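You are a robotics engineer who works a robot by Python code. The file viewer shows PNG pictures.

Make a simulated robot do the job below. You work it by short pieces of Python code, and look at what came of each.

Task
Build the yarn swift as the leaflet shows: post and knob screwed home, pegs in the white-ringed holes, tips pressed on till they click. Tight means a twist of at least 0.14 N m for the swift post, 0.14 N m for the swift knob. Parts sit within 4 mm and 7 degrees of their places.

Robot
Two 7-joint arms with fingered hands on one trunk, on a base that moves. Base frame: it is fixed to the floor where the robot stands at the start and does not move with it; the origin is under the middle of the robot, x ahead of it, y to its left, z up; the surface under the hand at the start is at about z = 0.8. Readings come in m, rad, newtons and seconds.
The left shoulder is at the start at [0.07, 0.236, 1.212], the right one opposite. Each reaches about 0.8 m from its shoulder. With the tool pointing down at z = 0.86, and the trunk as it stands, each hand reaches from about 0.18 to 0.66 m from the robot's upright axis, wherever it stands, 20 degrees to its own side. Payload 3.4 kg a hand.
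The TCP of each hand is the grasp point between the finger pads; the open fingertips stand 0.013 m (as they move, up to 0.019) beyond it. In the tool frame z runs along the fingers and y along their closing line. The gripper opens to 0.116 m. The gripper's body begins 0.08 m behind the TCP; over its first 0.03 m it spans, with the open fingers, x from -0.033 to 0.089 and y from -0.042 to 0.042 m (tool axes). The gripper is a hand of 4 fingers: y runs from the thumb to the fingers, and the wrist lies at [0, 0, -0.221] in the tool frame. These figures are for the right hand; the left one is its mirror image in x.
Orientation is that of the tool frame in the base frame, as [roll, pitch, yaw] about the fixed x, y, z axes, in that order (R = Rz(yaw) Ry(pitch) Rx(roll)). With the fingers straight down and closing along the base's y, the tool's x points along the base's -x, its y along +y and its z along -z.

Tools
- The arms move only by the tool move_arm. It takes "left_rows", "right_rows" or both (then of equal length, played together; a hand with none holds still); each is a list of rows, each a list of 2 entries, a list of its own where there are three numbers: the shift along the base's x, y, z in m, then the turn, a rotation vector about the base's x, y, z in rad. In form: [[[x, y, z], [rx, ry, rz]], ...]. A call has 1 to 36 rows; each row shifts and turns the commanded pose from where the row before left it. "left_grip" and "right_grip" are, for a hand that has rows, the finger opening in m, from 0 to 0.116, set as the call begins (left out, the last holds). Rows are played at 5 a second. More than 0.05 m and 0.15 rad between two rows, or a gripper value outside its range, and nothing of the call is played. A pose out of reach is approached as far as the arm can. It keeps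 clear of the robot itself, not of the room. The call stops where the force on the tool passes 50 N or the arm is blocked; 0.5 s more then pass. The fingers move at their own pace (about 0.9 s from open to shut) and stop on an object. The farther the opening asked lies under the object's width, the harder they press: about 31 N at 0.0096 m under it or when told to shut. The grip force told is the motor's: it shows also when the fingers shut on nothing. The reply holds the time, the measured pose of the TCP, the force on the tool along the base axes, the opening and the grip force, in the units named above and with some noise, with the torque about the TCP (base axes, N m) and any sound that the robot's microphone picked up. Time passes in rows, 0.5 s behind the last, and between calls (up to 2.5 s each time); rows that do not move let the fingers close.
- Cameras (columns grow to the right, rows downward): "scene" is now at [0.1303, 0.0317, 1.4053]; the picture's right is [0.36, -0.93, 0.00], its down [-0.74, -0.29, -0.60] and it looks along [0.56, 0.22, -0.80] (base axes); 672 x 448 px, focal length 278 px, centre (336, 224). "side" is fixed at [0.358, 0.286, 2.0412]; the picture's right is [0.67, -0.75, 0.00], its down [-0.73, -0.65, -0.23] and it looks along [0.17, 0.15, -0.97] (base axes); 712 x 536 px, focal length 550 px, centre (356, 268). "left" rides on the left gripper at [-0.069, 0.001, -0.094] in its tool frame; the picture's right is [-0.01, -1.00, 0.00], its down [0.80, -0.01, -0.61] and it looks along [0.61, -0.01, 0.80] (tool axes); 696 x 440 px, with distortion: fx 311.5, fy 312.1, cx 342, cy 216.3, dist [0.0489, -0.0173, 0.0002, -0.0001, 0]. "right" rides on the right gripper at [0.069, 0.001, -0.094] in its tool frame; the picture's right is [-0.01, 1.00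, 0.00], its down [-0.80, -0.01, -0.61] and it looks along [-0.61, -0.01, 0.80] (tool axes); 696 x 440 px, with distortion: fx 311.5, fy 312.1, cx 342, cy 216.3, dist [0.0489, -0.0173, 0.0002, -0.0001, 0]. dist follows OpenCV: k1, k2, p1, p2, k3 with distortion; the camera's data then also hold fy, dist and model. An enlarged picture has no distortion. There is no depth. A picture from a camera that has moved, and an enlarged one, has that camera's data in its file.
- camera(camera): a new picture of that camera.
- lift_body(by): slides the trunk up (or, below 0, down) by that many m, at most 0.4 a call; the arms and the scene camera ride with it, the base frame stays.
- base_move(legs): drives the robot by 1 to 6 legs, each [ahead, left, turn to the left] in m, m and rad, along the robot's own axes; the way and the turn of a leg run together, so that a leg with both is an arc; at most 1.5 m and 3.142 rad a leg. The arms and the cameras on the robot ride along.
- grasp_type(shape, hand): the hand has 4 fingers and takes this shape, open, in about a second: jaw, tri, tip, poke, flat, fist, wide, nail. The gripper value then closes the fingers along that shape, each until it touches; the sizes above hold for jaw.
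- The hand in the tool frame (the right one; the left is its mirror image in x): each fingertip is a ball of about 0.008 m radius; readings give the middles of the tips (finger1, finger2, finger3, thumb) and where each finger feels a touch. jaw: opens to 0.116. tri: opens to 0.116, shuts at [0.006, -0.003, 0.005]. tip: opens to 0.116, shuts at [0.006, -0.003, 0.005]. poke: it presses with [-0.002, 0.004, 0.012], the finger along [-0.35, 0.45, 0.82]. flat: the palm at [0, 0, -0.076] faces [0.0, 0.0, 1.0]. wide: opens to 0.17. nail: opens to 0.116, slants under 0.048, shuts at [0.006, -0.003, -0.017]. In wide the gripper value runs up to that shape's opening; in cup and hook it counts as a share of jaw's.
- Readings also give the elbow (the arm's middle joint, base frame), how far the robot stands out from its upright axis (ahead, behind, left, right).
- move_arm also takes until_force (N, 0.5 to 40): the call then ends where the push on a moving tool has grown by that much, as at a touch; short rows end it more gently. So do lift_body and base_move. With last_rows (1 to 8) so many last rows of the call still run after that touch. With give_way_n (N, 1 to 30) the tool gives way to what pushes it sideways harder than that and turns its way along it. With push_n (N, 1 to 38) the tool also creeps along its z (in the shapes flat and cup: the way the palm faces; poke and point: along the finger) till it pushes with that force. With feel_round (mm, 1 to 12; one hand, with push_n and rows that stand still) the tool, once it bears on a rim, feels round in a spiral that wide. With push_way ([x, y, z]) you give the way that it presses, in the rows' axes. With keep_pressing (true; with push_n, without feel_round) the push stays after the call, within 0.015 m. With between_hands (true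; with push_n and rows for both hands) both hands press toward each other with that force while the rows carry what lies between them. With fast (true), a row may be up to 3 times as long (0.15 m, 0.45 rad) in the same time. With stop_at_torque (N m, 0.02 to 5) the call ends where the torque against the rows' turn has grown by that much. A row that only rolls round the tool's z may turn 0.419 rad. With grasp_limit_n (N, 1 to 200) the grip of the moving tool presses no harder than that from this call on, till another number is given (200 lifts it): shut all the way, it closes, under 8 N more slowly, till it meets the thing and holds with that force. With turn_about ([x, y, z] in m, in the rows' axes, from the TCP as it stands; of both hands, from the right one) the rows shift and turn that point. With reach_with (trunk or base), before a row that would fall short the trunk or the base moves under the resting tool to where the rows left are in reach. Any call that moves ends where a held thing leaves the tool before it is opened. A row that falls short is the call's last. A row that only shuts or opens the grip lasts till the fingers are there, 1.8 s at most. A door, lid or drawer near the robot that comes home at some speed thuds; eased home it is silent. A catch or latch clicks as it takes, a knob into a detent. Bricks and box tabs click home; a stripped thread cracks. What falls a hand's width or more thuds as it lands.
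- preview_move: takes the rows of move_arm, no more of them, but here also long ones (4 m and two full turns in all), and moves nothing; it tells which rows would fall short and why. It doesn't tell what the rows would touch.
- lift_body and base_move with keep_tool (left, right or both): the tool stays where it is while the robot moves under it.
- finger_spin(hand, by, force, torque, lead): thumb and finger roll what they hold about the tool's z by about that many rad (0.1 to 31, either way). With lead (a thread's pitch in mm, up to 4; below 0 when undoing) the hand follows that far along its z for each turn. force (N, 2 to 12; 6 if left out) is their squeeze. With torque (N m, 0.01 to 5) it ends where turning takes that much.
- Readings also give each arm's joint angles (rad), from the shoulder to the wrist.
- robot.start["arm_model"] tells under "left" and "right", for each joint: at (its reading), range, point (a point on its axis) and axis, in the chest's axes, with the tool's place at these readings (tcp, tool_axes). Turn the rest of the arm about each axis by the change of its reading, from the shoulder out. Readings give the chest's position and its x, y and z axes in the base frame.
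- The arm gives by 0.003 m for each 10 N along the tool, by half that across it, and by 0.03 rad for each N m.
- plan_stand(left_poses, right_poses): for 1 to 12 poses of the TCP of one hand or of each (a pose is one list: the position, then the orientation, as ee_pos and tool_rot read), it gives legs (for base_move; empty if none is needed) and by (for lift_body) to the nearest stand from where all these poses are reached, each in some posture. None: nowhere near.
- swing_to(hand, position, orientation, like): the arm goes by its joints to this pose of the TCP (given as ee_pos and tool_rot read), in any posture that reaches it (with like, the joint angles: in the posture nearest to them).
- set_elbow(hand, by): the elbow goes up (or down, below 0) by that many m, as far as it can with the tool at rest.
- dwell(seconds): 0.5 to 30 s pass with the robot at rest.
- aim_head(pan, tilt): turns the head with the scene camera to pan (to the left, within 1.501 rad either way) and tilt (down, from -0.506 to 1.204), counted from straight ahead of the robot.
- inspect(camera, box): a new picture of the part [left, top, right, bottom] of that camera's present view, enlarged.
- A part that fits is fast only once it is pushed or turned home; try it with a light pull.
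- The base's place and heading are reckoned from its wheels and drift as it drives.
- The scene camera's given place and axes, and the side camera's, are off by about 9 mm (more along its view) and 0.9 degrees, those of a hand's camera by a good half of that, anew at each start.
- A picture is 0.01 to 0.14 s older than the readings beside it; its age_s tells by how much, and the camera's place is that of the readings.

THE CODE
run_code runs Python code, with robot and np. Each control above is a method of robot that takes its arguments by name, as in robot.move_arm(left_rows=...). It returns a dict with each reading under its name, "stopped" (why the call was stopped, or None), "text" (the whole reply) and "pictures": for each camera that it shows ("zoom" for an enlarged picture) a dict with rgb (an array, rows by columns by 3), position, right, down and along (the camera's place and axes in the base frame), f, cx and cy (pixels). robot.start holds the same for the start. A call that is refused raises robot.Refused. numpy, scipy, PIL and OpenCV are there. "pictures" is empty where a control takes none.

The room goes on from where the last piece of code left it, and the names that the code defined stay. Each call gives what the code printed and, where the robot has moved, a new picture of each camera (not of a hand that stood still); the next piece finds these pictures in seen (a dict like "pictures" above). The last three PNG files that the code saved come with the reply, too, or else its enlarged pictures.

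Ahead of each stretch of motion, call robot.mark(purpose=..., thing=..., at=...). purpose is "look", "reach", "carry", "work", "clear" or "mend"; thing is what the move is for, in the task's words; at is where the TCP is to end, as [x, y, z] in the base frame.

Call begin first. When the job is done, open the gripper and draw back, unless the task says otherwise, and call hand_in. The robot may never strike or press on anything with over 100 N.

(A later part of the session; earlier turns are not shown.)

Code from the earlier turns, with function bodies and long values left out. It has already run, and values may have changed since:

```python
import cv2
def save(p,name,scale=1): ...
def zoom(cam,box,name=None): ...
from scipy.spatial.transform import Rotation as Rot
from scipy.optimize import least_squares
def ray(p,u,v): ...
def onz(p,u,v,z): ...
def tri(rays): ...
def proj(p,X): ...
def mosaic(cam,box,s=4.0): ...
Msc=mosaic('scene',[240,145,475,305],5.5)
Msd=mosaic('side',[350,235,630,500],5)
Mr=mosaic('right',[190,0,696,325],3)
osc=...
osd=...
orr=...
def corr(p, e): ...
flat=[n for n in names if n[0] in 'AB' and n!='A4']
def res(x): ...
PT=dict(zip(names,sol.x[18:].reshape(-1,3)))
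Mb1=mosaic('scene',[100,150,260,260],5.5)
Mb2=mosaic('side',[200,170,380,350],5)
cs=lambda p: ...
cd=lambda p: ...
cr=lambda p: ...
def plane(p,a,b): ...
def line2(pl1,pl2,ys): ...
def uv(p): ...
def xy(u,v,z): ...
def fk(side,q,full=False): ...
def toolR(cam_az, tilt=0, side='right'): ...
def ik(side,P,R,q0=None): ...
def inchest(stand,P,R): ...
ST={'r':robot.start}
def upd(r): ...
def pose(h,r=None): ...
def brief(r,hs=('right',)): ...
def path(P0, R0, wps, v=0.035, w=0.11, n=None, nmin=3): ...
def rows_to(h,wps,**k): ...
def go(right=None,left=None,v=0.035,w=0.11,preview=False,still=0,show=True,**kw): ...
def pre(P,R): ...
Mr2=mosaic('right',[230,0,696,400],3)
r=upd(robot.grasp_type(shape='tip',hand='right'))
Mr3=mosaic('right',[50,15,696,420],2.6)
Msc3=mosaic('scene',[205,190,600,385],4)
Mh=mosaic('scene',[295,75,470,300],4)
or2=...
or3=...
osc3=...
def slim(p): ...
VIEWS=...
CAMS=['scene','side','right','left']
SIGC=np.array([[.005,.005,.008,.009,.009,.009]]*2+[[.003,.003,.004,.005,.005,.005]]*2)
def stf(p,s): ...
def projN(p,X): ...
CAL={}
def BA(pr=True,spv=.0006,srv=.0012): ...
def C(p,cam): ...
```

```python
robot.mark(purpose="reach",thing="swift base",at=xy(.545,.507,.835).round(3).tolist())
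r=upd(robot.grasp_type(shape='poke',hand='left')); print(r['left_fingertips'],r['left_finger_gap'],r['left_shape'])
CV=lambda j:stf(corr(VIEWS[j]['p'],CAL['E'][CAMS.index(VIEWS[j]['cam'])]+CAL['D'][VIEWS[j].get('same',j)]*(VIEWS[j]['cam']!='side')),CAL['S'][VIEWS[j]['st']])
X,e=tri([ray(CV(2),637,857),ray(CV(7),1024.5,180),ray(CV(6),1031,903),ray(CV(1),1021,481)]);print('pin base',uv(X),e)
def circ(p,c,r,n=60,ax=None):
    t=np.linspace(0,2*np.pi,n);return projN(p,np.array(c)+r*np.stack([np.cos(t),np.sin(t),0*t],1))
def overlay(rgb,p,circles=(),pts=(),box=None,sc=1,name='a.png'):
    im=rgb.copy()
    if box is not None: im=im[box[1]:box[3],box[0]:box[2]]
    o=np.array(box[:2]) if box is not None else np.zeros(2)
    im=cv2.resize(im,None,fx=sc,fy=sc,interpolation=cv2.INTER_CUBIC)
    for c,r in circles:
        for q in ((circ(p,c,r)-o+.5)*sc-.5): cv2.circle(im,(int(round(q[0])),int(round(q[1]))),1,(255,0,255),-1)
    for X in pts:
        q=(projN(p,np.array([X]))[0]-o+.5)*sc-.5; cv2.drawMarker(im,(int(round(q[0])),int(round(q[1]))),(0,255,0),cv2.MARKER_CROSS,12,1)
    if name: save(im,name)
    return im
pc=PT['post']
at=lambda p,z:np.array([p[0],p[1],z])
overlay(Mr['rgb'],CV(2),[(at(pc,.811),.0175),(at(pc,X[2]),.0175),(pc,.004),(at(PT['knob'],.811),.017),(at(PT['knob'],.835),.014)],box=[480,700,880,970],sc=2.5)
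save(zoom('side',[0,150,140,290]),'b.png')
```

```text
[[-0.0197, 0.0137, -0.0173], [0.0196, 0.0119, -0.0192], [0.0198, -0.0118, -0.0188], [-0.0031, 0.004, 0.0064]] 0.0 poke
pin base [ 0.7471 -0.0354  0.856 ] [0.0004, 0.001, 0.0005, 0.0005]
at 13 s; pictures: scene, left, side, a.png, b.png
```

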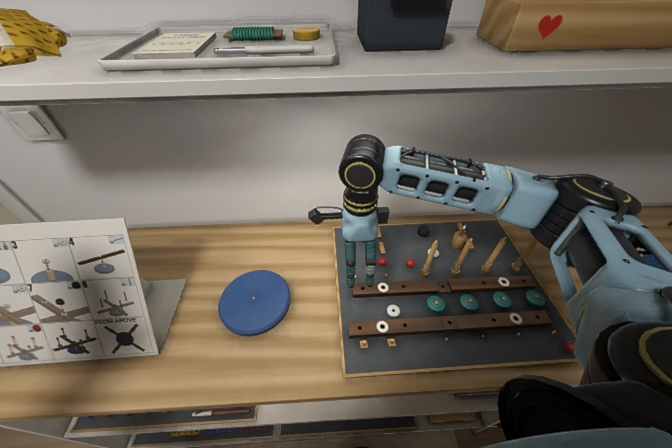

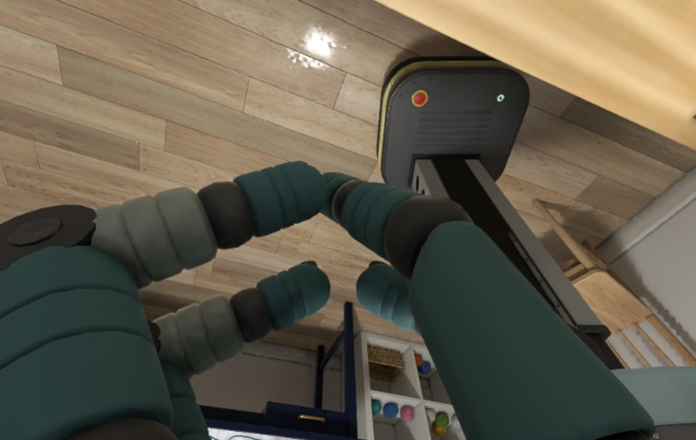

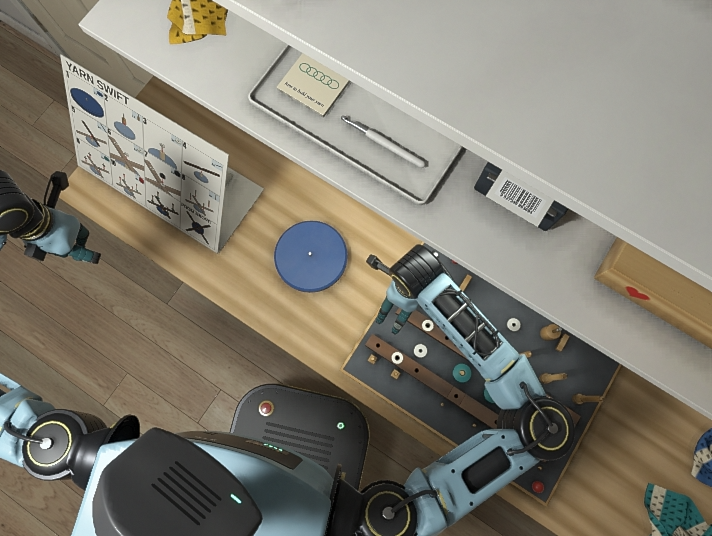

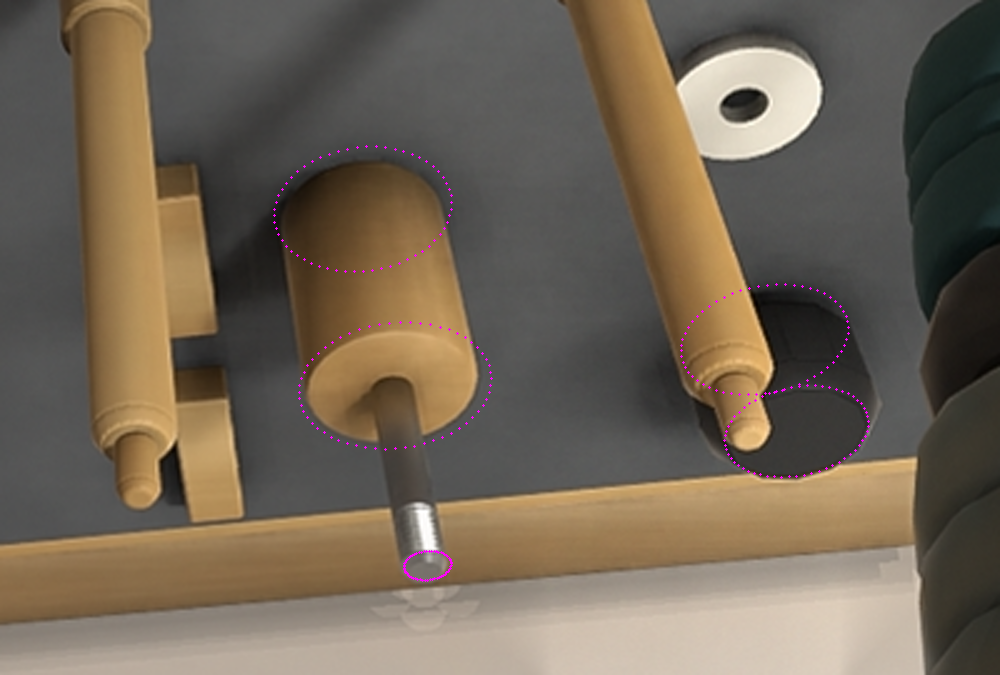

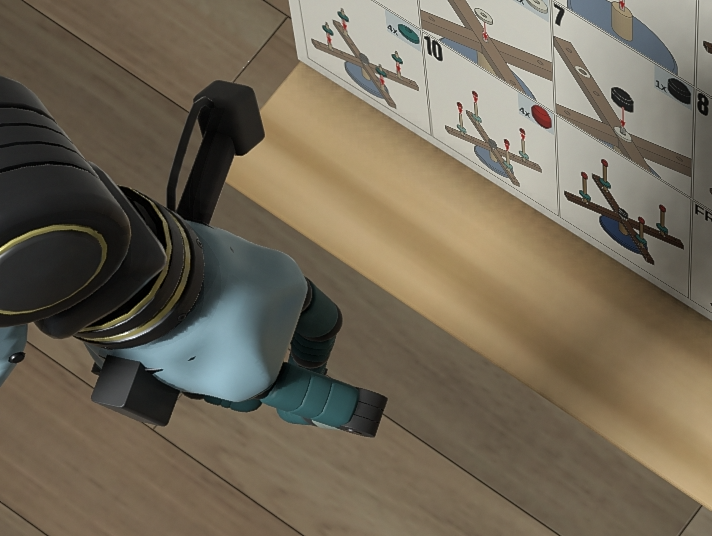

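```python
robot.mark(purpose="reach",thing="swift post",at=xy(.746,-.029,.845).round(3).tolist())
r=go(right=[(xy(.72,.2,.955),toolR(90)),(xy(.748,.10,.945),toolR(90))],right_grip=0.05)
print(r['right_fingertips'])
Mr4=mosaic('right',[120,0,600,440],2.6); save(Mr4,'a.png')
Mh=mosaic('scene',[370,120,540,300],5); save(Mh,'b.png')
```

```text
t 15.3 stopped: None
right uv [0.7494 0.1002 0.9442] z_ax [-0.0006  0.002  -1.    ] x_ax [-0.0026  1.      0.002 ] F [0.2, -0.2, 0.0] M [-0.01, 0.0, 0.0] gap 0.0491 gf 0.0 
   q [1.199, 1.121, -1.194, 1.422, 1.41, -1.583, 0.625] elbow [ 0.4831 -0.0566  1.1691]
  > right joints allow a turn about the tool's z of: [2.269, -3.491]
[[0.0189, 0.0332, 0.0056], [-0.0193, 0.0333, 0.0046], [-0.0187, -0.0327, 0.0046], [0.0192, -0.0335, 0.0049]]
at 15 s; pictures: scene, right, side, a.png, b.png
```

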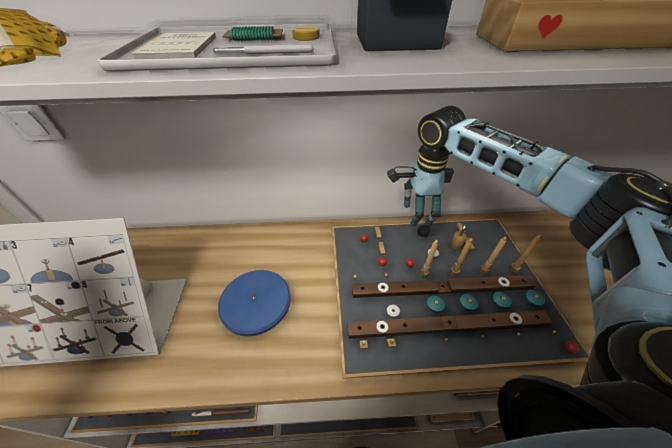

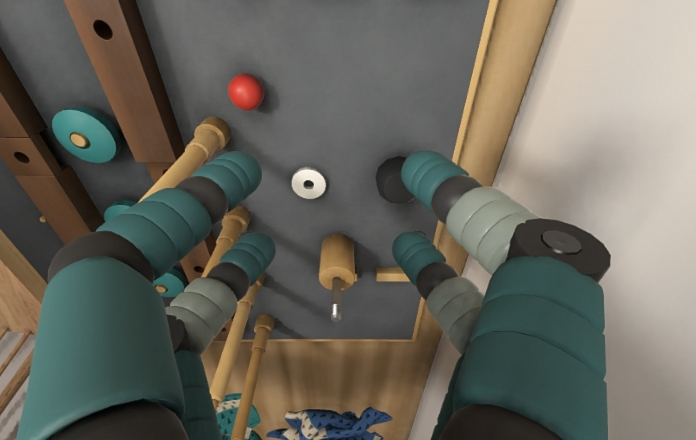

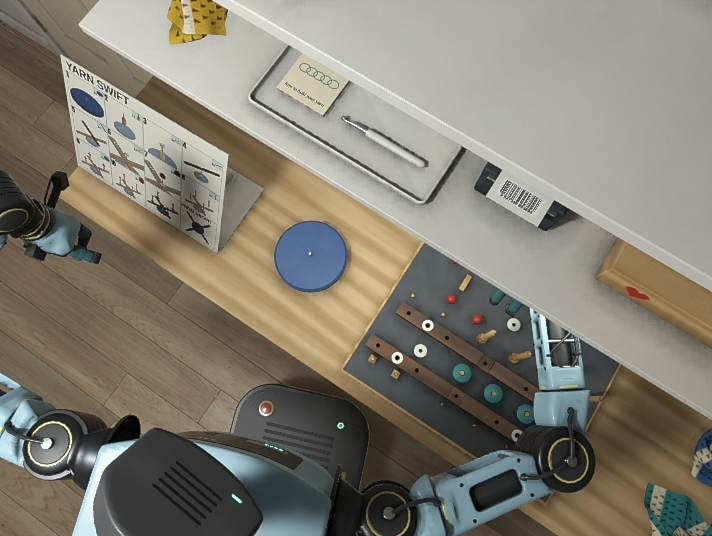

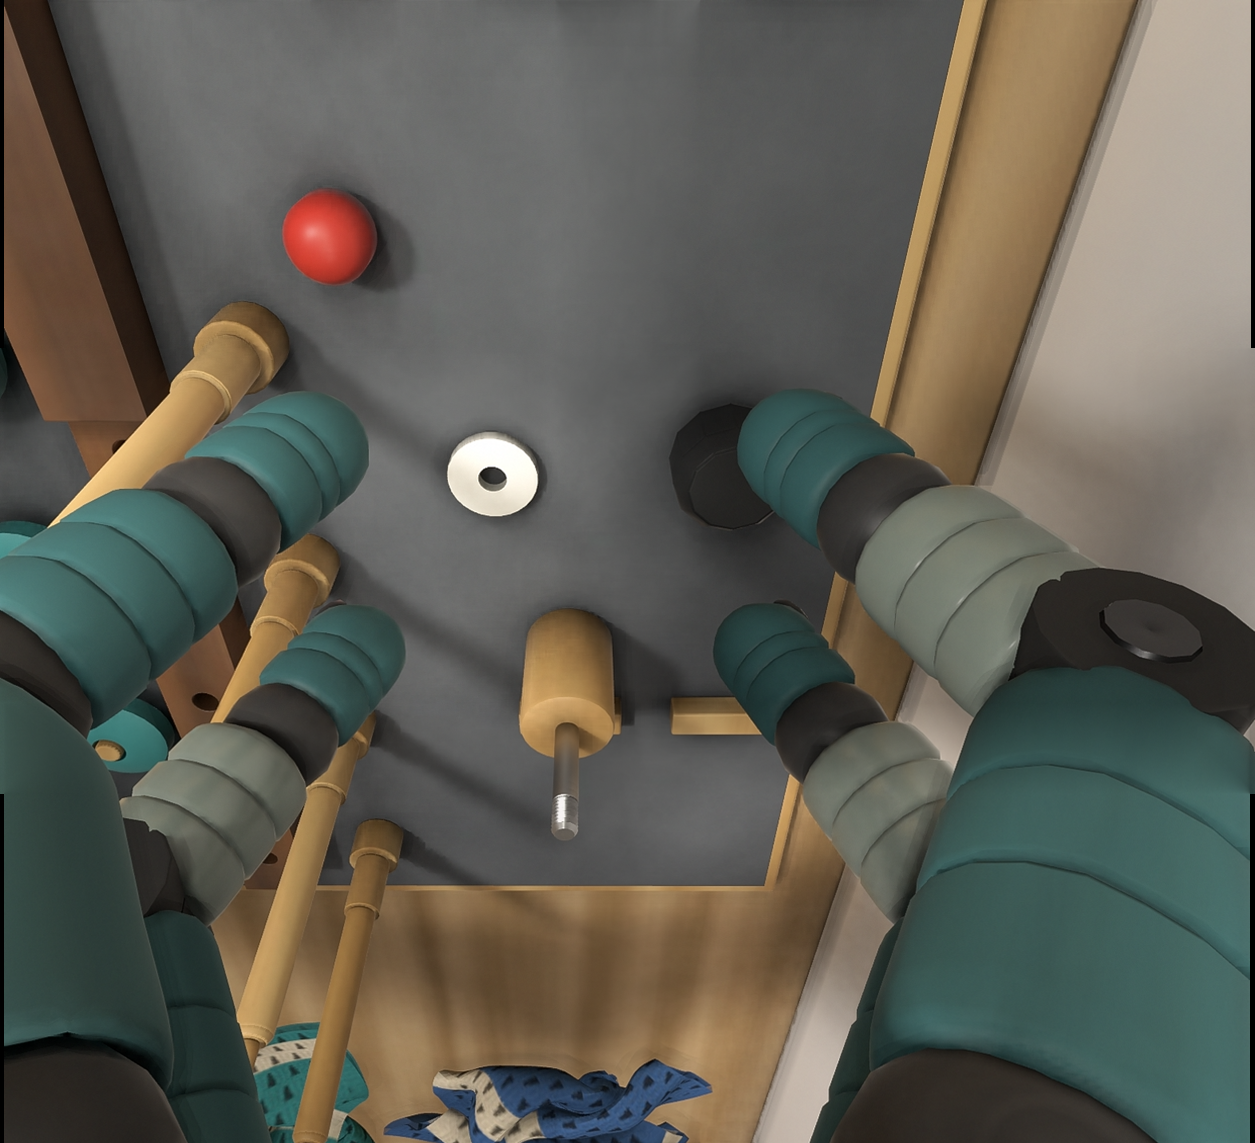

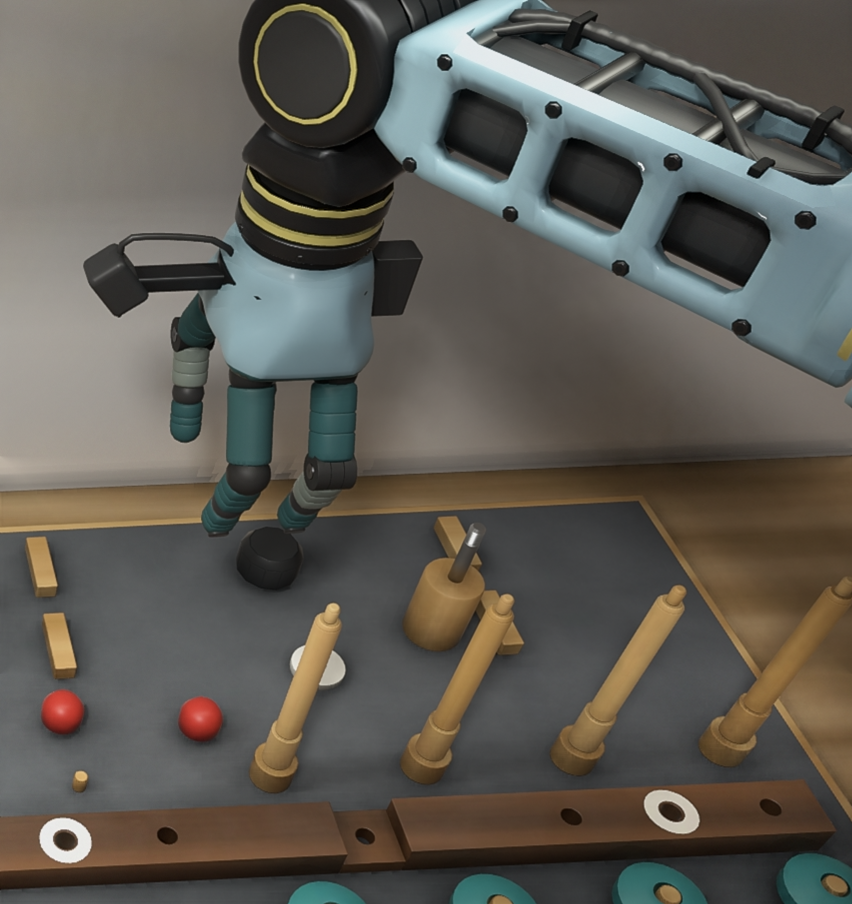

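```python
R4=ST['r']
VIEWS.append(dict(p=slim(Mr4),cam='right',st=2,o=dict(W2=(492,478.5),T3=(329.5,236),post=(564.5,831),A5=(207,701),G3=(110,751),c4=(767,886))))
VIEWS[2]['o']['c4']=(343,930); VIEWS[7]['o']['c4']=(1168,124)
BA()
print(uv(PT['post']),uv(PT['W2']),uv(PT['stud']),uv(PT['knob']))
pc=PT['post']
im=overlay(Mr4['rgb'],CV(8),[(at(pc,.811),.016),(at(pc,.856),.016),(pc,.004),(PT['W2'],.014),(at(PT['knob'],.811),.016),(at(PT['knob'],.835),.014)],box=[420,380,820,860],sc=2.5)
# shelf edge again
print(line2(plane(C(Mh,'scene') if 0 else C(seen['scene'],'scene'),(20,100.5),(660,76.5)),plane(CV(1),(313,0),(1403,674)),[0.1,0.6]))
save(zoom('scene',[150,50,330,170]),'b.png');Zs=zoom('scene',[150,50,330,170])
```

```text
E [[ -3.6748   1.352   -8.246    7.451   -7.5077   5.4142]
 [  1.1246  -6.305   -2.6328   4.5175 -11.6059   6.8632]
 [  5.6163  -3.0076  -2.1119   0.1777  -7.4057  -0.9857]
 [ -0.       0.      -0.      -0.      -0.       0.    ]] 
sE [[1.8166 2.3307 2.9202 1.6356 2.2956 2.4461]
 [1.318  2.2932 2.4992 0.9517 2.0625 2.4866]] 
S [[-0.2102  2.4713 -0.2073]
 [ 0.5535 -0.5828  0.7234]
 [ 0.      0.      0.    ]] 
D [[ 0.059  -0.2872 -0.0669 -0.4145  0.2156  0.231 ]
 [-0.      0.      0.      0.      0.     -0.    ]
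 [-0.0247 -0.342   0.0069 -0.1555 -0.0068 -0.613 ]
 [ 0.      0.     -0.      0.      0.      0.    ]
 [ 0.      0.      0.      0.     -0.     -0.    ]
 [ 0.0414  0.2148 -0.1822 -0.1525  0.5779  0.2263]
 [-0.265   0.3695  0.4275  0.0924  0.1815 -0.0328]
 [-0.109   0.3083  0.0256  0.5443 -0.3413 -0.138 ]
 [ 0.4315 -0.3582 -0.2831  0.2263 -1.2077  0.3486]] sX [1.3948 1.3804 3.3571]
0 scene rms 0.47 []
1 side rms 0.44 []
2 right rms 0.45 []
3 scene rms 0.33 []
4 side rms 0.38 []
5 right rms 0.50 []
6 right rms 0.65 [('t1', np.float64(2.7))]
7 scene rms 0.80 [('c4', np.float64(3.9))]
8 right rms 0.56 []
[ 0.7449 -0.0354  0.8952] [0.7222 0.0371 0.8168] [0.6101 0.5081 0.8362] [0.7962 0.0448 0.8241]
[array([0.6231, 0.1   , 1.2885]), array([0.5532, 0.6   , 1.2834])]
at 15 s; pictures: a.png, b.png
```

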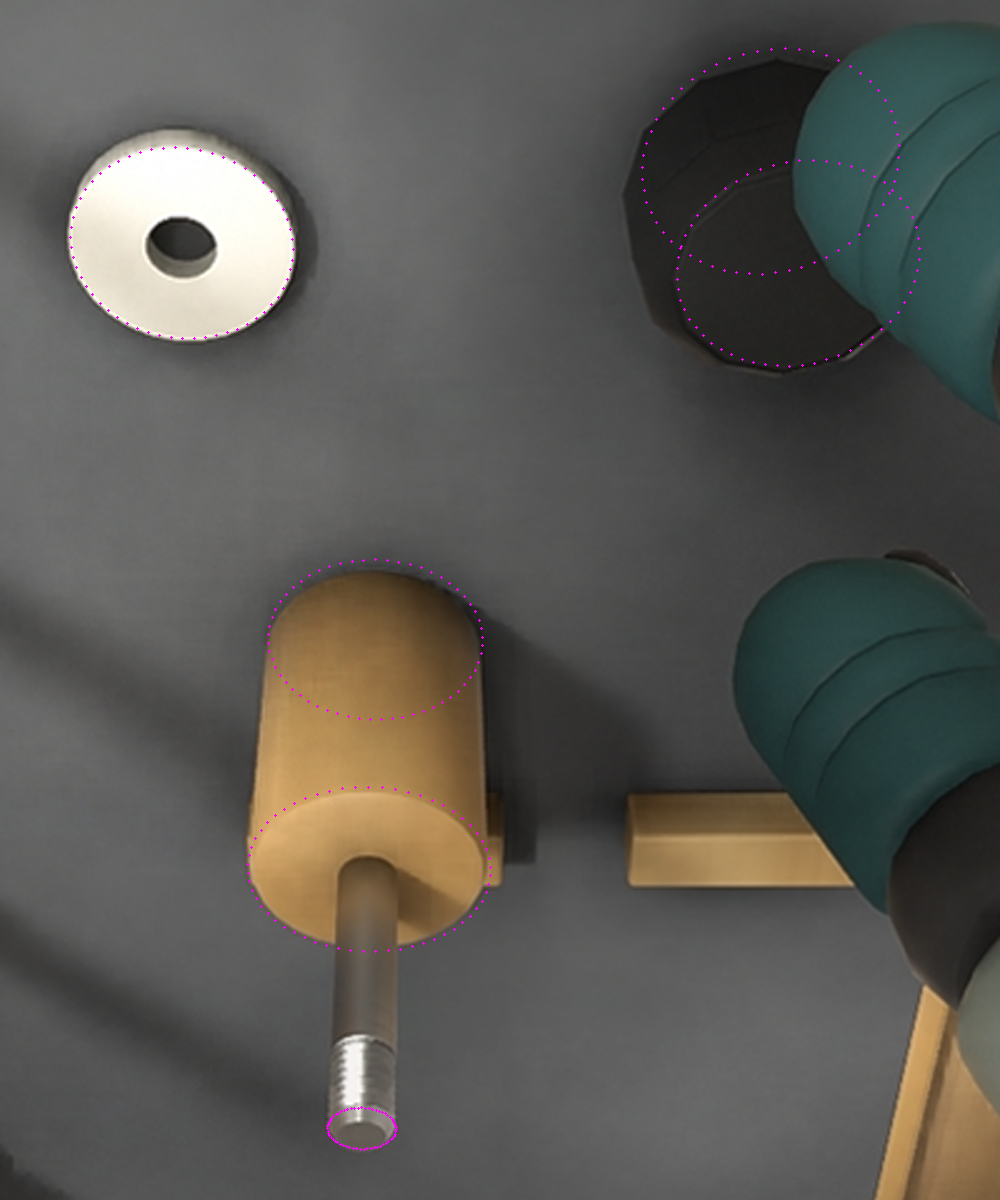

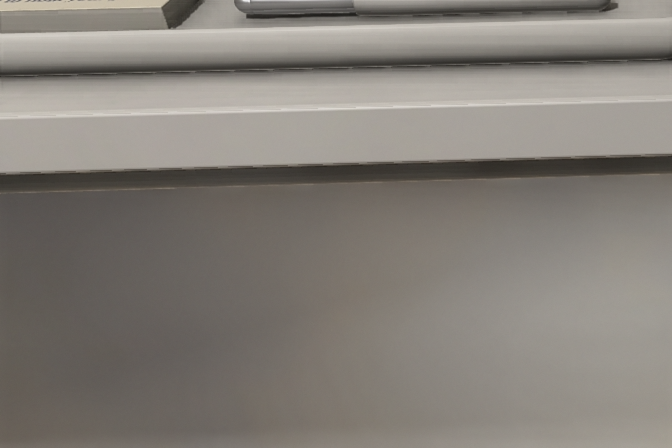

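```python
del VIEWS[7]['o']['c4']; BA()
def sphere_outline(p,c,r,n=50):
    d=np.array(c)-p['position'];D=np.linalg.norm(d);d/=D;a=np.cross(d,[0.3,0.2,1]);a/=np.linalg.norm(a);b=np.cross(d,a)
    t=np.linspace(0,2*np.pi,n);k=r*np.sqrt(1-(r/D)**2)
    return projN(p,c-d*r*r/D+k*(np.outer(np.cos(t),a)+np.outer(np.sin(t),b)))
def dots(im,q,col=(255,0,255)):
    for a in q: cv2.circle(im,(int(round(a[0])),int(round(a[1]))),1,col,-1)
P,R=pose('right',R4); tips=[P+R@np.array(t) for t in R4['right_fingertips']]
im=Mr4['rgb'].copy()
for t in tips: dots(im,sphere_outline(CV(8),t,.008))
save(im[340:780,200:920],'a.png',2)
im=Mh['rgb'].copy()
for t in tips: dots(im,sphere_outline(C(Mh,'scene'),t,.008,16))
save(im[380:580,140:380],'b.png',4)
```

```text
E [[ -1.1411   0.621   -7.8171   5.3422  -8.8948   4.57  ]
 [  2.3753  -8.0503  -3.1773   3.7521 -12.113    5.2206]
 [  5.0286  -2.4816   0.3097  -0.3019  -6.6728  -2.2039]
 [  0.      -0.      -0.      -0.      -0.      -0.    ]] 
sE [[1.826  2.2875 2.8882 1.6504 2.3181 2.4803]
 [1.3339 2.2247 2.4372 0.9539 2.0852 2.526 ]] 
S [[-1.9651  0.3036 -0.8137]
 [ 0.5687 -0.7718  0.4183]
 [ 0.      0.      0.    ]] 
D [[-0.2116 -0.3772  0.2758  0.4818 -0.1372 -0.0523]
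 [ 0.     -0.      0.      0.     -0.     -0.    ]
 [-0.2751 -0.3613 -0.3223 -0.0558 -0.2343 -0.919 ]
 [ 0.      0.      0.     -0.     -0.      0.    ]
 [ 0.      0.      0.      0.      0.      0.    ]
 [ 0.0399  0.1477 -0.0693  0.0553  0.4356  0.1209]
 [-0.1414  0.401   0.6545  0.2817 -0.1147 -0.0281]
 [ 0.1721  0.4077 -0.3094 -0.396   0.0265  0.1484]
 [ 0.818  -0.2821 -0.1595 -0.2983 -0.4128  0.7265]] sX [1.4236 1.402  3.2632]
0 scene rms 0.46 []
1 side rms 0.45 []
2 right rms 0.43 []
3 scene rms 0.23 []
4 side rms 0.29 []
5 right rms 0.49 []
6 right rms 0.64 [('t1', np.float64(2.6))]
7 scene rms 0.44 []
8 right rms 0.51 []
at 15 s; pictures: a.png, b.png
```

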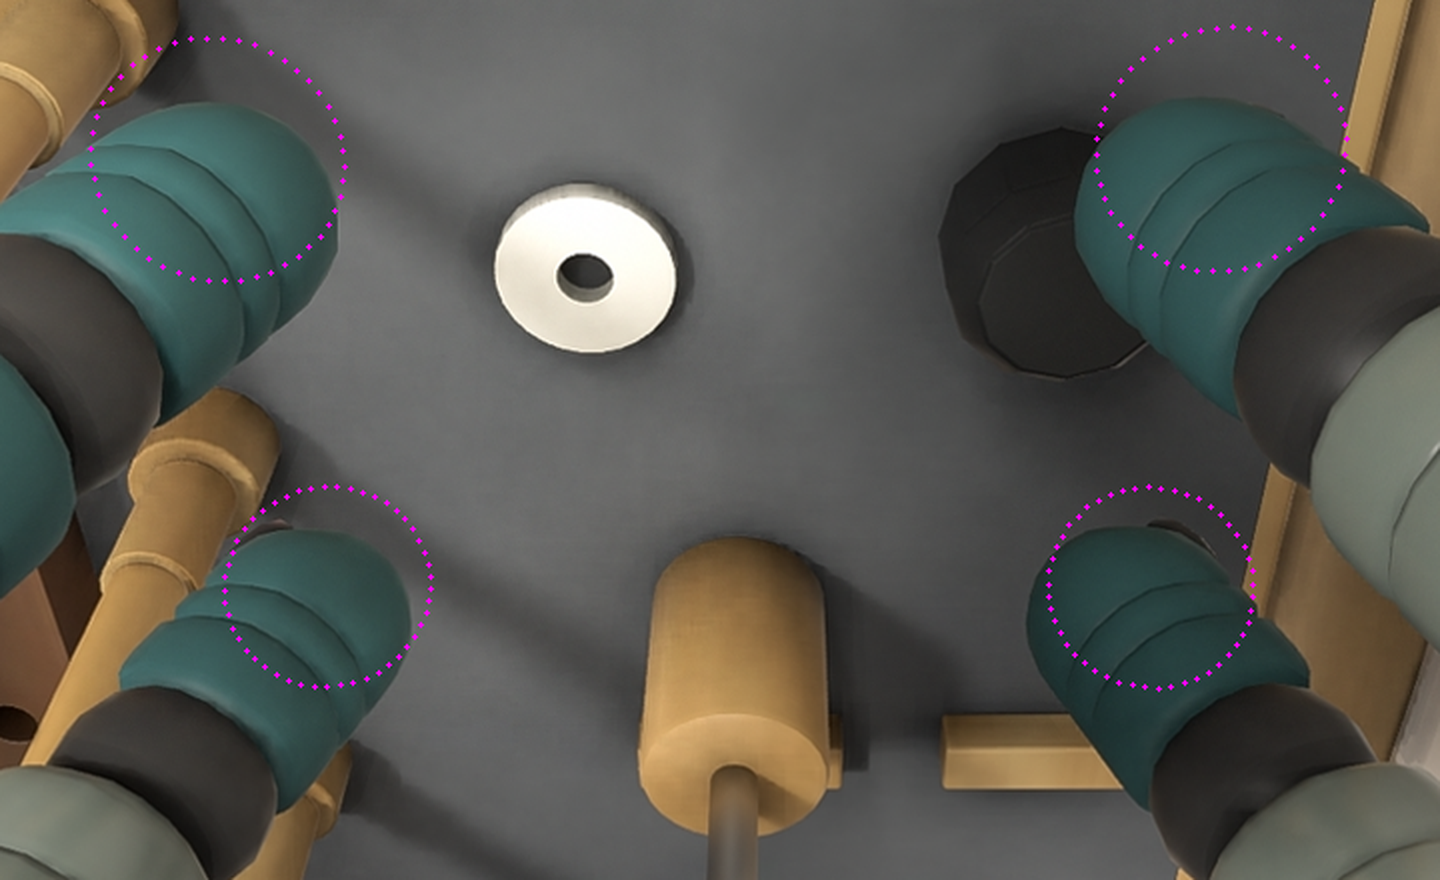

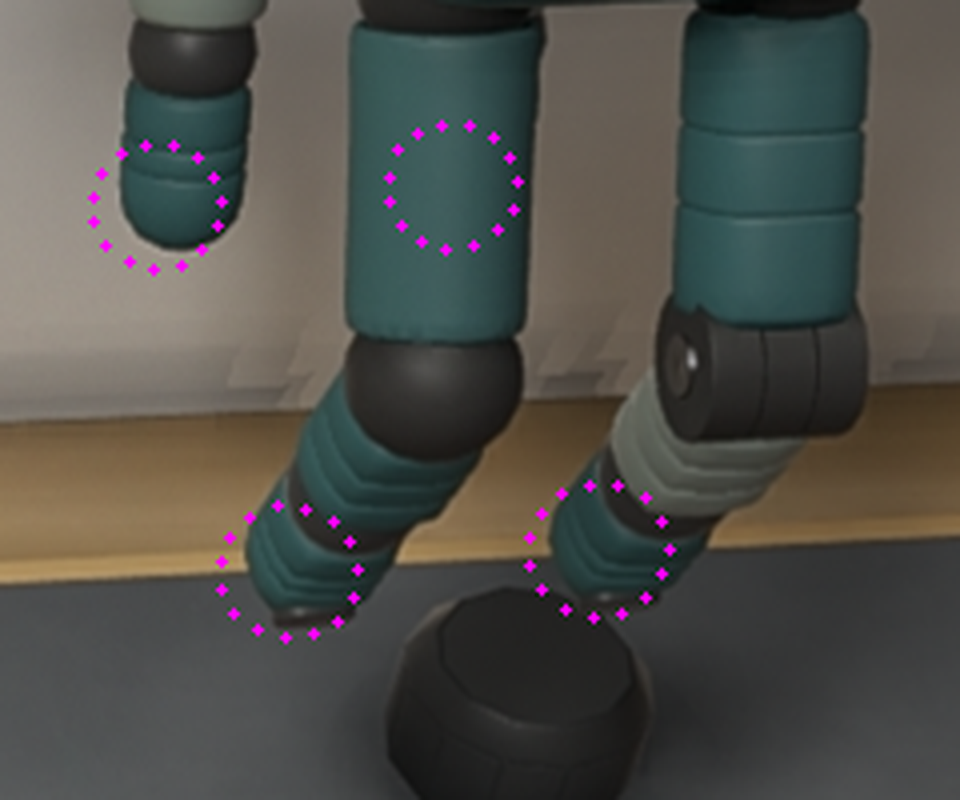

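```python
def nomtips(r,h='right'):
    P,R=pose(h,r);g=r[h+'_finger_gap']/2+.0082
    return [P+R@np.array(t) for t in([.019,g,.0049],[-.019,g,.0049],[-.019,-g,.0049],[.019,-g,.0049])]
tp=nomtips(R4)
VIEWS[8]['k']=(np.array(tp),np.array([(800,449.5),(765,653.5),(354,655),(307,452)]),3.0)
VIEWS.append(dict(p=slim(Mh),cam='scene',st=2,o=dict(post=(477.5,528),P1=(333,607),P2=(507,598),P3=(680,589),T2=(63,712),T3=(201,719),A2=(66,840),A3=(167,835.5),A4=(365.5,835.5),A5=(571,817),A6=(671.5,811.5),A7=(770,807),c4=(639,502),knob=(269,557)),
   k=(np.array([tp[0],tp[2],tp[3]]),np.array([(185.8,426.5),(293.5,515),(217.8,518.8)]),1.5)))
def BA(spv=.0005,srv=.001,quiet=False):
    cnt={}
    for V in VIEWS:
        for n in V['o']:cnt[n]=cnt.get(n,0)+1
    names=sorted(n for n in cnt if cnt[n]>=2);ix={n:i for i,n in enumerate(names)}
    X0=np.array([PT[n] if n in PT else tri([ray(C(V['p'],V['cam']),*V['o'][n]) for V in VIEWS if n in V['o']])[0] for n in names])
    nv=len(VIEWS);fl=[ix[n] for n in flat]
    ob=[(np.array([ix[n] for n in V['o'] if n in ix],int),np.array([V['o'][n] for n in V['o'] if n in ix],float).reshape(-1,2)) for V in VIEWS]
    def unpack(x): return x[:24].reshape(4,6),np.r_[x[24:30].reshape(2,3),np.zeros((1,3))],x[30:30+6*nv].reshape(nv,6),x[30+6*nv:].reshape(-1,3)
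    def cam(V,j,E,S,D):
        return stf(corr(V['p'],E[CAMS.index(V['cam'])]+(D[V.get('same',j)] if V['cam']!='side' else 0)),S[V['st']])
    def res(x):
        E,S,D,X=unpack(x)
        r=[(E/SIGC).ravel(),(S[0]/[.006,.006,.012]),(S[1]/[.002,.002,.004]),(D/np.array([spv]*3+[srv]*3)).ravel()]
        for j,V in enumerate(VIEWS):
            c=cam(V,j,E,S,D)
            r.append(((projN(c,X[ob[j][0]])-ob[j][1])/V.get('s',0.7)).ravel())
            if 'k' in V: r.append(((projN(c,V['k'][0])-V['k'][1])/V['k'][2]).ravel())
        r.append((X[fl,2]-X[fl,2].mean())/.0002)
        return np.concatenate(r)
    D0=np.zeros((nv,6));D0[:len(CAL['D'])]=CAL['D'][:nv]
    sol=least_squares(res,np.r_[CAL['E'].ravel(),CAL['S'][:2].ravel(),D0.ravel(),X0.ravel()],loss='soft_l1',f_scale=2,x_scale=0.001,max_nfev=25)
    E,S,D,X=unpack(sol.x)
    sd=np.sqrt(np.diag(np.linalg.inv(sol.jac.T@sol.jac)));sE,_,_,sX=unpack(sd)
    CAL.update(E=E,S=S,D=D);PT.clear();PT.update(dict(zip(names,X)))
    print('E',E*1000,'\nsE',sE[2]*1000,'sX',np.median(sX,0)*1000)
    for j,V in enumerate(VIEWS):
        c=cam(V,j,E,S,D)
        e=np.linalg.norm(projN(c,X[ob[j][0]])-ob[j][1],axis=1)
        if not quiet or j>=nv-3: print(j,V['cam'],'rms %.2f'%np.sqrt((e**2).mean()) if len(e) else '',[(names[i],round(float(a),1)) for i,a in zip(ob[j][0],e) if a>2.5],np.round(D[j]*1000,1),np.round((projN(c,V['k'][0])-V['k'][1]).ravel(),1) if 'k' in V else '')
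BA()
for n in['post','W1','W2','stud','knob','A4','A1','A7','c3']:print(n,uv(PT[n]))
```

```text
E [[ -4.2126   3.3431  -6.2136   6.9286  -8.3932   5.3363]
 [  0.5269  -6.6411  -1.1606   4.3936 -12.4707   6.5276]
 [  6.5079  -6.0787   0.7242  -0.2007  -7.305   -1.5594]
 [  0.       0.       0.       0.      -0.       0.    ]] 
sE [0.6359 0.4661 0.6791 0.8532 1.8093 2.1481] sX [0.7113 0.7256 0.7061]
0 scene rms 0.49 [] [-0.  -0.1 -0.  -0.4  0.2  0.1] 
1 side rms 0.44 [] [-0. -0.  0.  0. -0. -0.] 
2 right rms 0.46 [] [-0.1 -0.1 -0.1 -0.2 -0.1 -0.4] 
3 scene rms 0.29 [] [ 0. -0.  0.  0.  0. -0.] 
4 side rms 0.33 [] [-0.  0.  0.  0.  0. -0.] 
5 right rms 0.48 [] [ 0.   0.2 -0.1  0.1  0.4  0.2] 
6 right rms 0.65 [('t1', 2.7)] [-0.3  0.2  0.4  0.4 -0.  -0.1] 
7 scene rms 0.40 [] [ 0.2  0.   0.1  0.1 -0.3 -0.1] 
8 right rms 0.53 [] [ 0.5 -0.5 -0.2 -0.3 -0.5  0.3] [-0.8 -4.3 -0.4  1.   3.1  1.7 -0.7 -2.3]
9 scene rms 0.58 [] [-0.2  0.1 -0.1  0.3 -0.   0.1] [-0.5  0.9  3.1 -1.1  0.9 -0.9]
post [ 0.7462 -0.0354  0.8907]
W1 [0.5609 0.1829 0.8116]
W2 [0.7233 0.0372 0.812 ]
stud [0.6107 0.5094 0.8315]
knob [0.7978 0.045  0.8192]
A4 [0.6134 0.0491 0.8153]
A1 [0.6163 0.2486 0.8246]
A7 [ 0.6103 -0.1503  0.8246]
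c3 [0.4337 0.3059 0.8064]
at 15 s; pictures: none, as the robot has not moved
```

```python
pc=uv(PT['post'])
robot.mark(purpose="reach",thing="swift post",at=xy(pc[0],pc[1],.845).round(3).tolist())
r=go(right=[(xy(pc[0],0.02,.90),toolR(90)),(xy(pc[0],pc[1],.845),toolR(90))],v=0.03,right_grip=0.046)
Z5=zoom('right',[190,100,490,400],'a.png')
P,R=pose('right');im=overlay(Z5['rgb'],C(Z5,'right'),[(at(PT['post'],.806),.016),(at(PT['post'],.851),.016),(PT['post'],.004)],pts=[at(P,.851)],sc=1.5)
```

```text
t 18.2 stopped: None
right uv [ 0.7446 -0.0363  0.8473] z_ax [ 0.0036 -0.005  -1.    ] x_ax [ 0.0074  1.     -0.005 ] F [-0.4, 0.3, -0.1] M [-0.01, 0.0, -0.02] gap 0.0469 gf 0.0 
   q [0.963, 1.243, -1.211, 1.178, 1.475, -1.293, 0.276] elbow [ 0.4515 -0.0846  1.1525]
  > right joints allow a turn about the tool's z of: [2.618, -3.142]
at 18 s; pictures: scene, right, side, a.png
```

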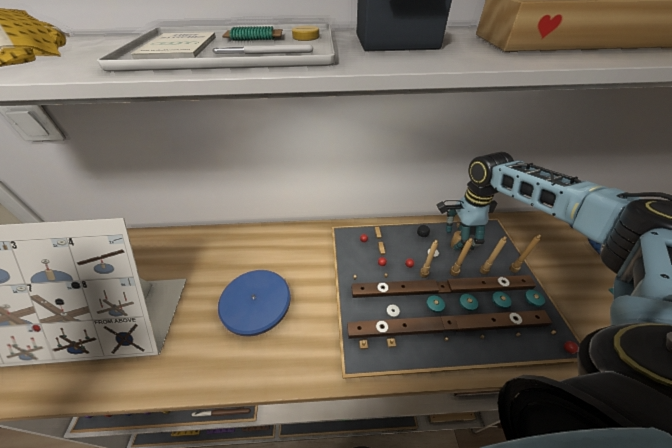

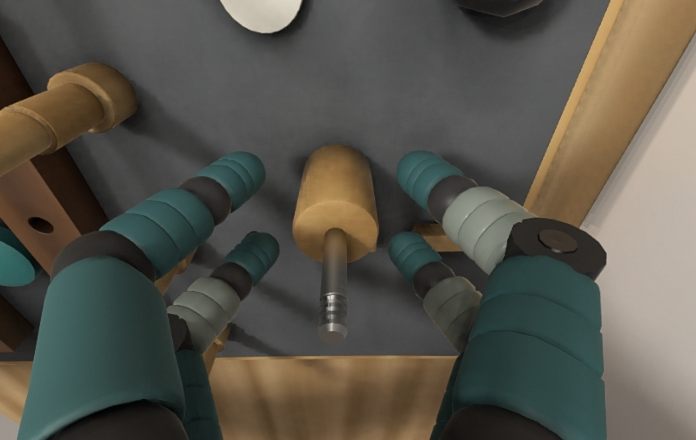

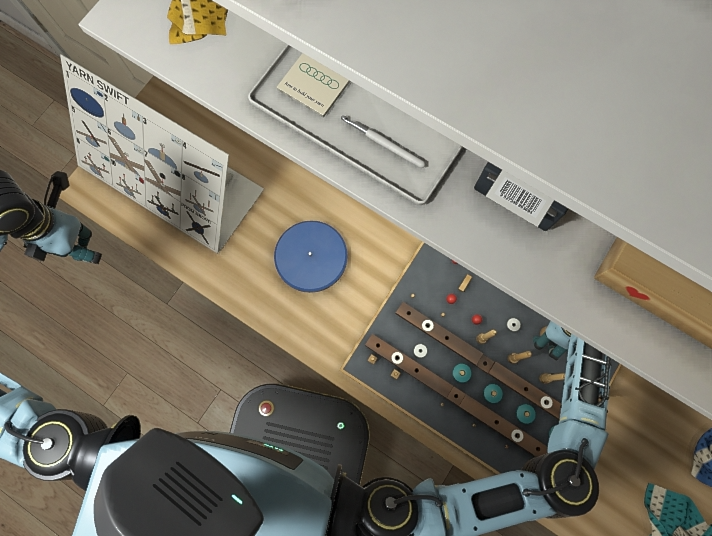

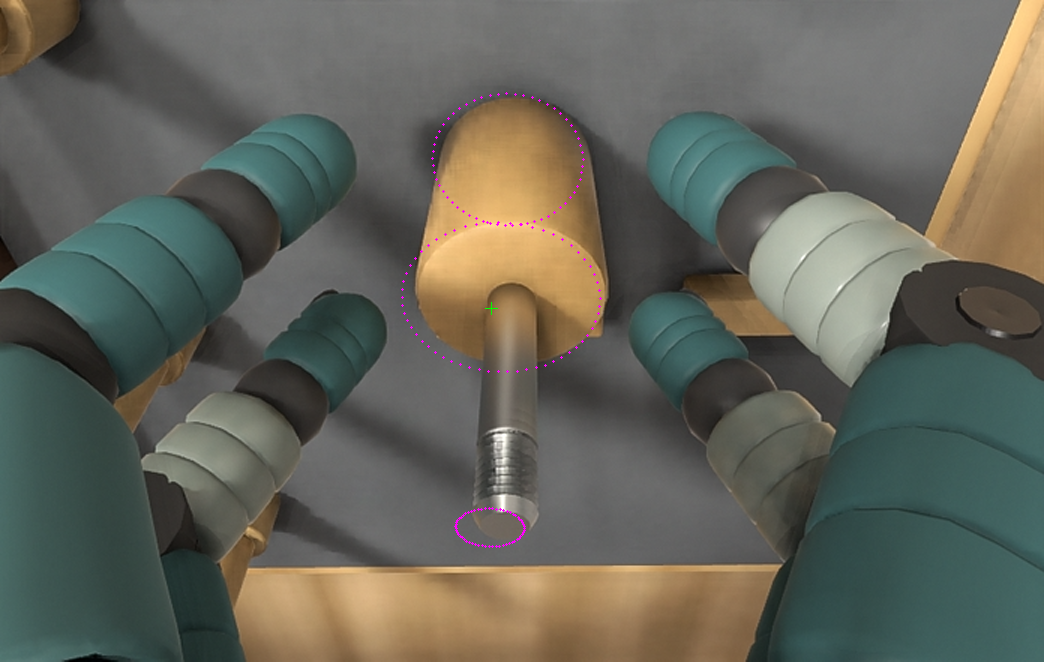

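```python
VIEWS.append(dict(p=slim(Z5),cam='right',st=2,o=dict(post=(503.5/1.5,526/1.5)),k=(np.array(nomtips(ST['r'])),np.array([(701,165),(674,336),(343,336),(303,167)])/1.5,2.5)))
def d(u=0,v=0,z=0): return xy(u,v,z).tolist()
Z3=[0,0,0]
def mv(rows,h='right',**k):
    r=upd(robot.move_arm(**{h+'_rows':rows},**k)); brief(r,[h]); return r
r=mv([[d(.003,.001,-.002),Z3]]+[[Z3,Z3]]*3,right_grip=0.0,grasp_limit_n=25)
print(r['right_fingertips'])
Z6=zoom('right',[190,100,490,400],'a.png'); R6=r
```

```text
t 19.7 stopped: None
right uv [ 0.7472 -0.0348  0.8445] z_ax [ 0.0036 -0.005  -1.    ] x_ax [ 0.0074  1.     -0.005 ] F [-1.3, 0.5, 0.6] M [0.01, 0.0, -0.04] gap 0.0115 gf 0.1 
   q [0.965, 1.225, -1.21, 1.154, 1.471, -1.293, 0.267] elbow [ 0.4571 -0.0807  1.1514]
  > left_mean force: [0.27, -0.11, -0.04]
  > right_mean force: [0.12, -0.29, -0.05]
  > right_touch: [-, [-0.0125, 0.0096, 0.0046], [-0.0126, -0.0097, 0.0043], [0.0134, -0.0083, 0.0046]]
  > right joints allow a turn about the tool's z of: [2.618, -3.142]
[[0.0192, 0.0142, 0.005], [-0.0192, 0.0149, 0.0049], [-0.0193, -0.0144, 0.0043], [0.0188, -0.0131, 0.0046]]
at 20 s; pictures: scene, right, side, a.png
```

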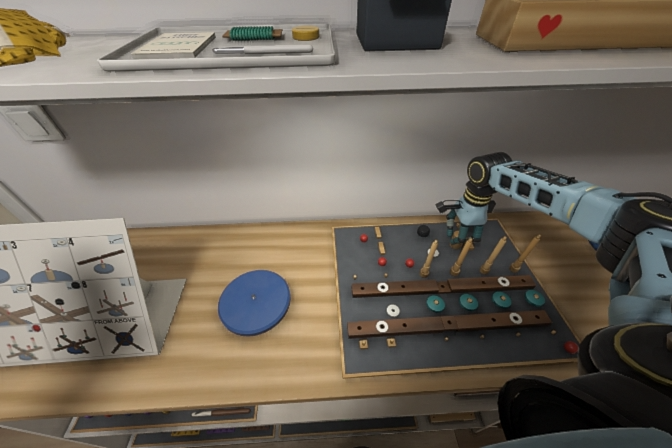

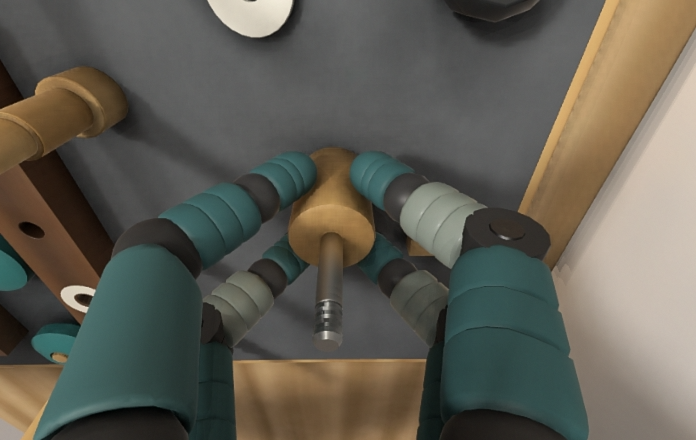

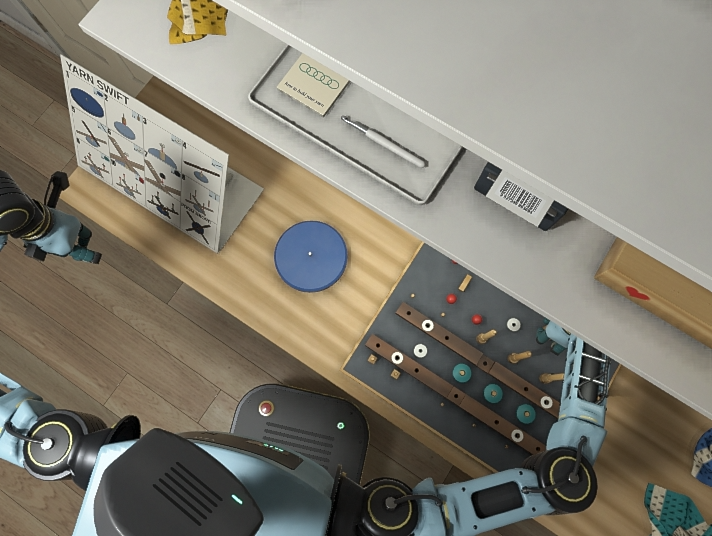

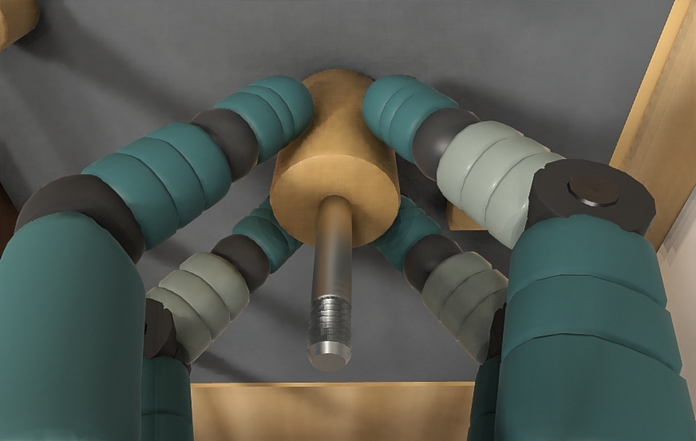

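```python
BA(quiet=True)
sd=uv(PT['stud']);print(sd,uv(PT['post']))
RL=toolR(0,55,'left'); tipL=np.array([-.003,.004,.0064])
def Lat(u,v,z,R=None):
    R=RL if R is None else R
    return (xy(u,v,z)-R@tipL,R)
a=np.radians(110)
look=xy(sd[0]-.04*np.cos(a),sd[1]-.04*np.sin(a),.892)
WR=[(xy(.747,-.025,.878),toolR(90)),(xy(.747,.06,.895),toolR(90)),(xy(.735,.2,.895),toolR(92)),(look,toolR(110))]
WL=[Lat(.42,.60,.98,toolR(5,35,'left')),Lat(sd[0]-.074,sd[1],.85)]
r=go(right=WR,left=WL,preview=True,v=0.04)
```

```text
E [[ -3.2392   3.2982  -6.8479   7.0655  -9.2777   3.5039]
 [  0.5798  -6.1793  -1.6958   4.2322 -12.3815   4.5236]
 [  5.5288  -5.3221   0.4745  -0.9777  -6.1078  -3.1024]
 [ -0.      -0.       0.       0.      -0.       0.    ]] 
sE [0.5324 0.4348 0.6289 0.8443 1.3362 1.7198] sX [0.5994 0.607  0.6755]
8 right rms 0.59 [] [ 1.2 -1.  -0.4 -0.8 -0.6  0.4] [-0.2 -6.3 -0.2 -1.6  4.6 -1.4  1.7 -5.2]
9 scene rms 0.59 [] [-0.3  0.1 -0.1  0.3 -0.1  0.1] [-0.9  1.7  2.4 -0.2  0.2 -0.1]
10 right rms 0.60 [] [-0.8  0.4  0.3 -0.4 -0.3 -0. ] [ 1.   3.3 -0.4  6.1 -2.5  6.5 -3.7  3.2]
[0.6097 0.5089 0.8322] [ 0.7462 -0.0354  0.8917]
16 left hand would fall short: row 5, 6, 7, 8, 9, 10, 11 (row 5: joint 4 at its end (1 is at the shoulder); short by 0.006 m and 0.017 rad; another posture of the arm reaches the last pose; with reach_with the robot looks for a place from which the rows are in reach)
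left fingertips at the last pose, as now bent (base frame): [[0.436, 0.592, 0.878], [0.415, 0.588, 0.847], [0.419, 0.563, 0.847], [0.45, 0.582, 0.848]]
right fingertips at the last pose, as now bent (base frame): [[0.547, 0.585, 0.887], [0.567, 0.552, 0.887], [0.541, 0.537, 0.887], [0.524, 0.572, 0.887]]
at 20 s; pictures: scene, side
```

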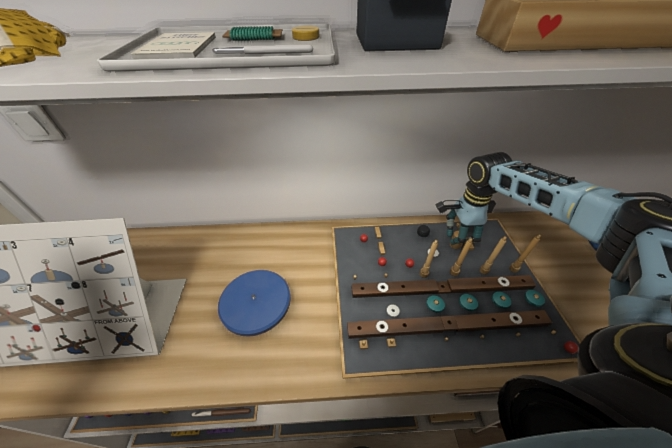

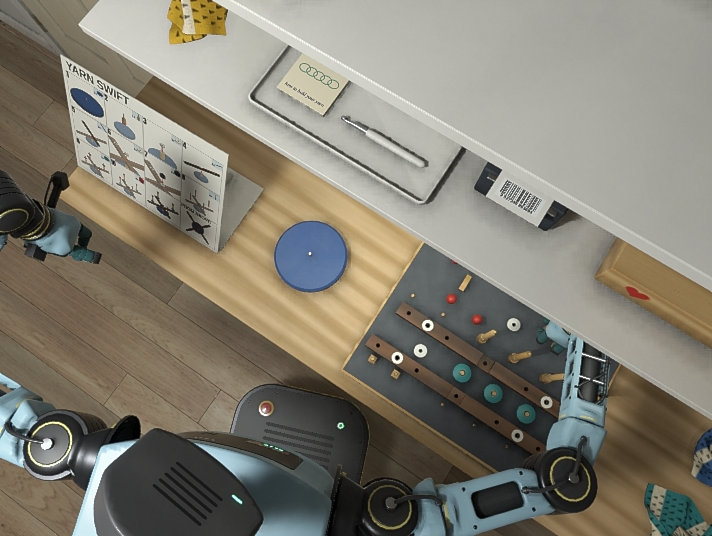

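```python
WL=[Lat(.47,.67,.97,toolR(5,22,'left')),Lat(sd[0]-.074,sd[1],.85)]
r=go(right=WR,left=WL,preview=True,v=0.04)
if 'every row is in reach' in r['text']:
    robot.mark(purpose="carry",thing="swift post",at=xy(sd[0],sd[1],.87).round(3).tolist())
    r=go(right=WR,left=WL,v=0.04); R7=r
    Z7=zoom('right',[190,0,490,360],'a.png')
    Zs7=zoom('scene',[200,220,320,340],'b.png')
    Zl7=zoom('left',[140,100,560,440],'c.png')
```

```text
16 every row is in reach
left fingertips at the last pose, as now bent (base frame): [[0.436, 0.592, 0.879], [0.414, 0.588, 0.847], [0.418, 0.563, 0.847], [0.449, 0.582, 0.848]]
right fingertips at the last pose, as now bent (base frame): [[0.547, 0.585, 0.887], [0.567, 0.552, 0.887], [0.541, 0.537, 0.887], [0.524, 0.572, 0.887]]
t 24.2 stopped: None
right uv [0.6237 0.4724 0.8921] z_ax [-0.0066  0.0018 -1.    ] x_ax [-0.3435  0.9392  0.004 ] F [0.7, -0.1, -0.6] M [-0.02, 0.0, -0.03] gap 0.0062 gf 24.6 
   q [1.229, 0.201, -1.368, 1.216, 1.215, -1.571, 0.984] elbow [0.5239 0.181  1.1234]
left uv [0.5297 0.5057 0.8515] z_ax [ 0.8175  0.002  -0.576 ] x_ax [-0.576  -0.0012 -0.8175] F [0.2, 0.5, 0.3] M [-0.02, -0.02, -0.02] gap 0.0 gf 0.1 
   q [0.485, 0.702, -1.337, 2.11, -0.255, -1.066, 2.798] elbow [0.1614 0.7428 1.0136]
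  > right_touch: [[0.0162, 0.0033, 0.0015], [-0.0152, 0.0034, 0.0019], [-0.0135, -0.0078, 0.0035], [0.0165, -0.003, 0.0012]]
  > left joints allow a turn about the tool's z of: [6.283, -1.571]
  > right joints allow a turn about the tool's z of: [2.094, -4.014]
at 24 s; pictures: scene, right, left, side, a.png, b.png, c.png
```

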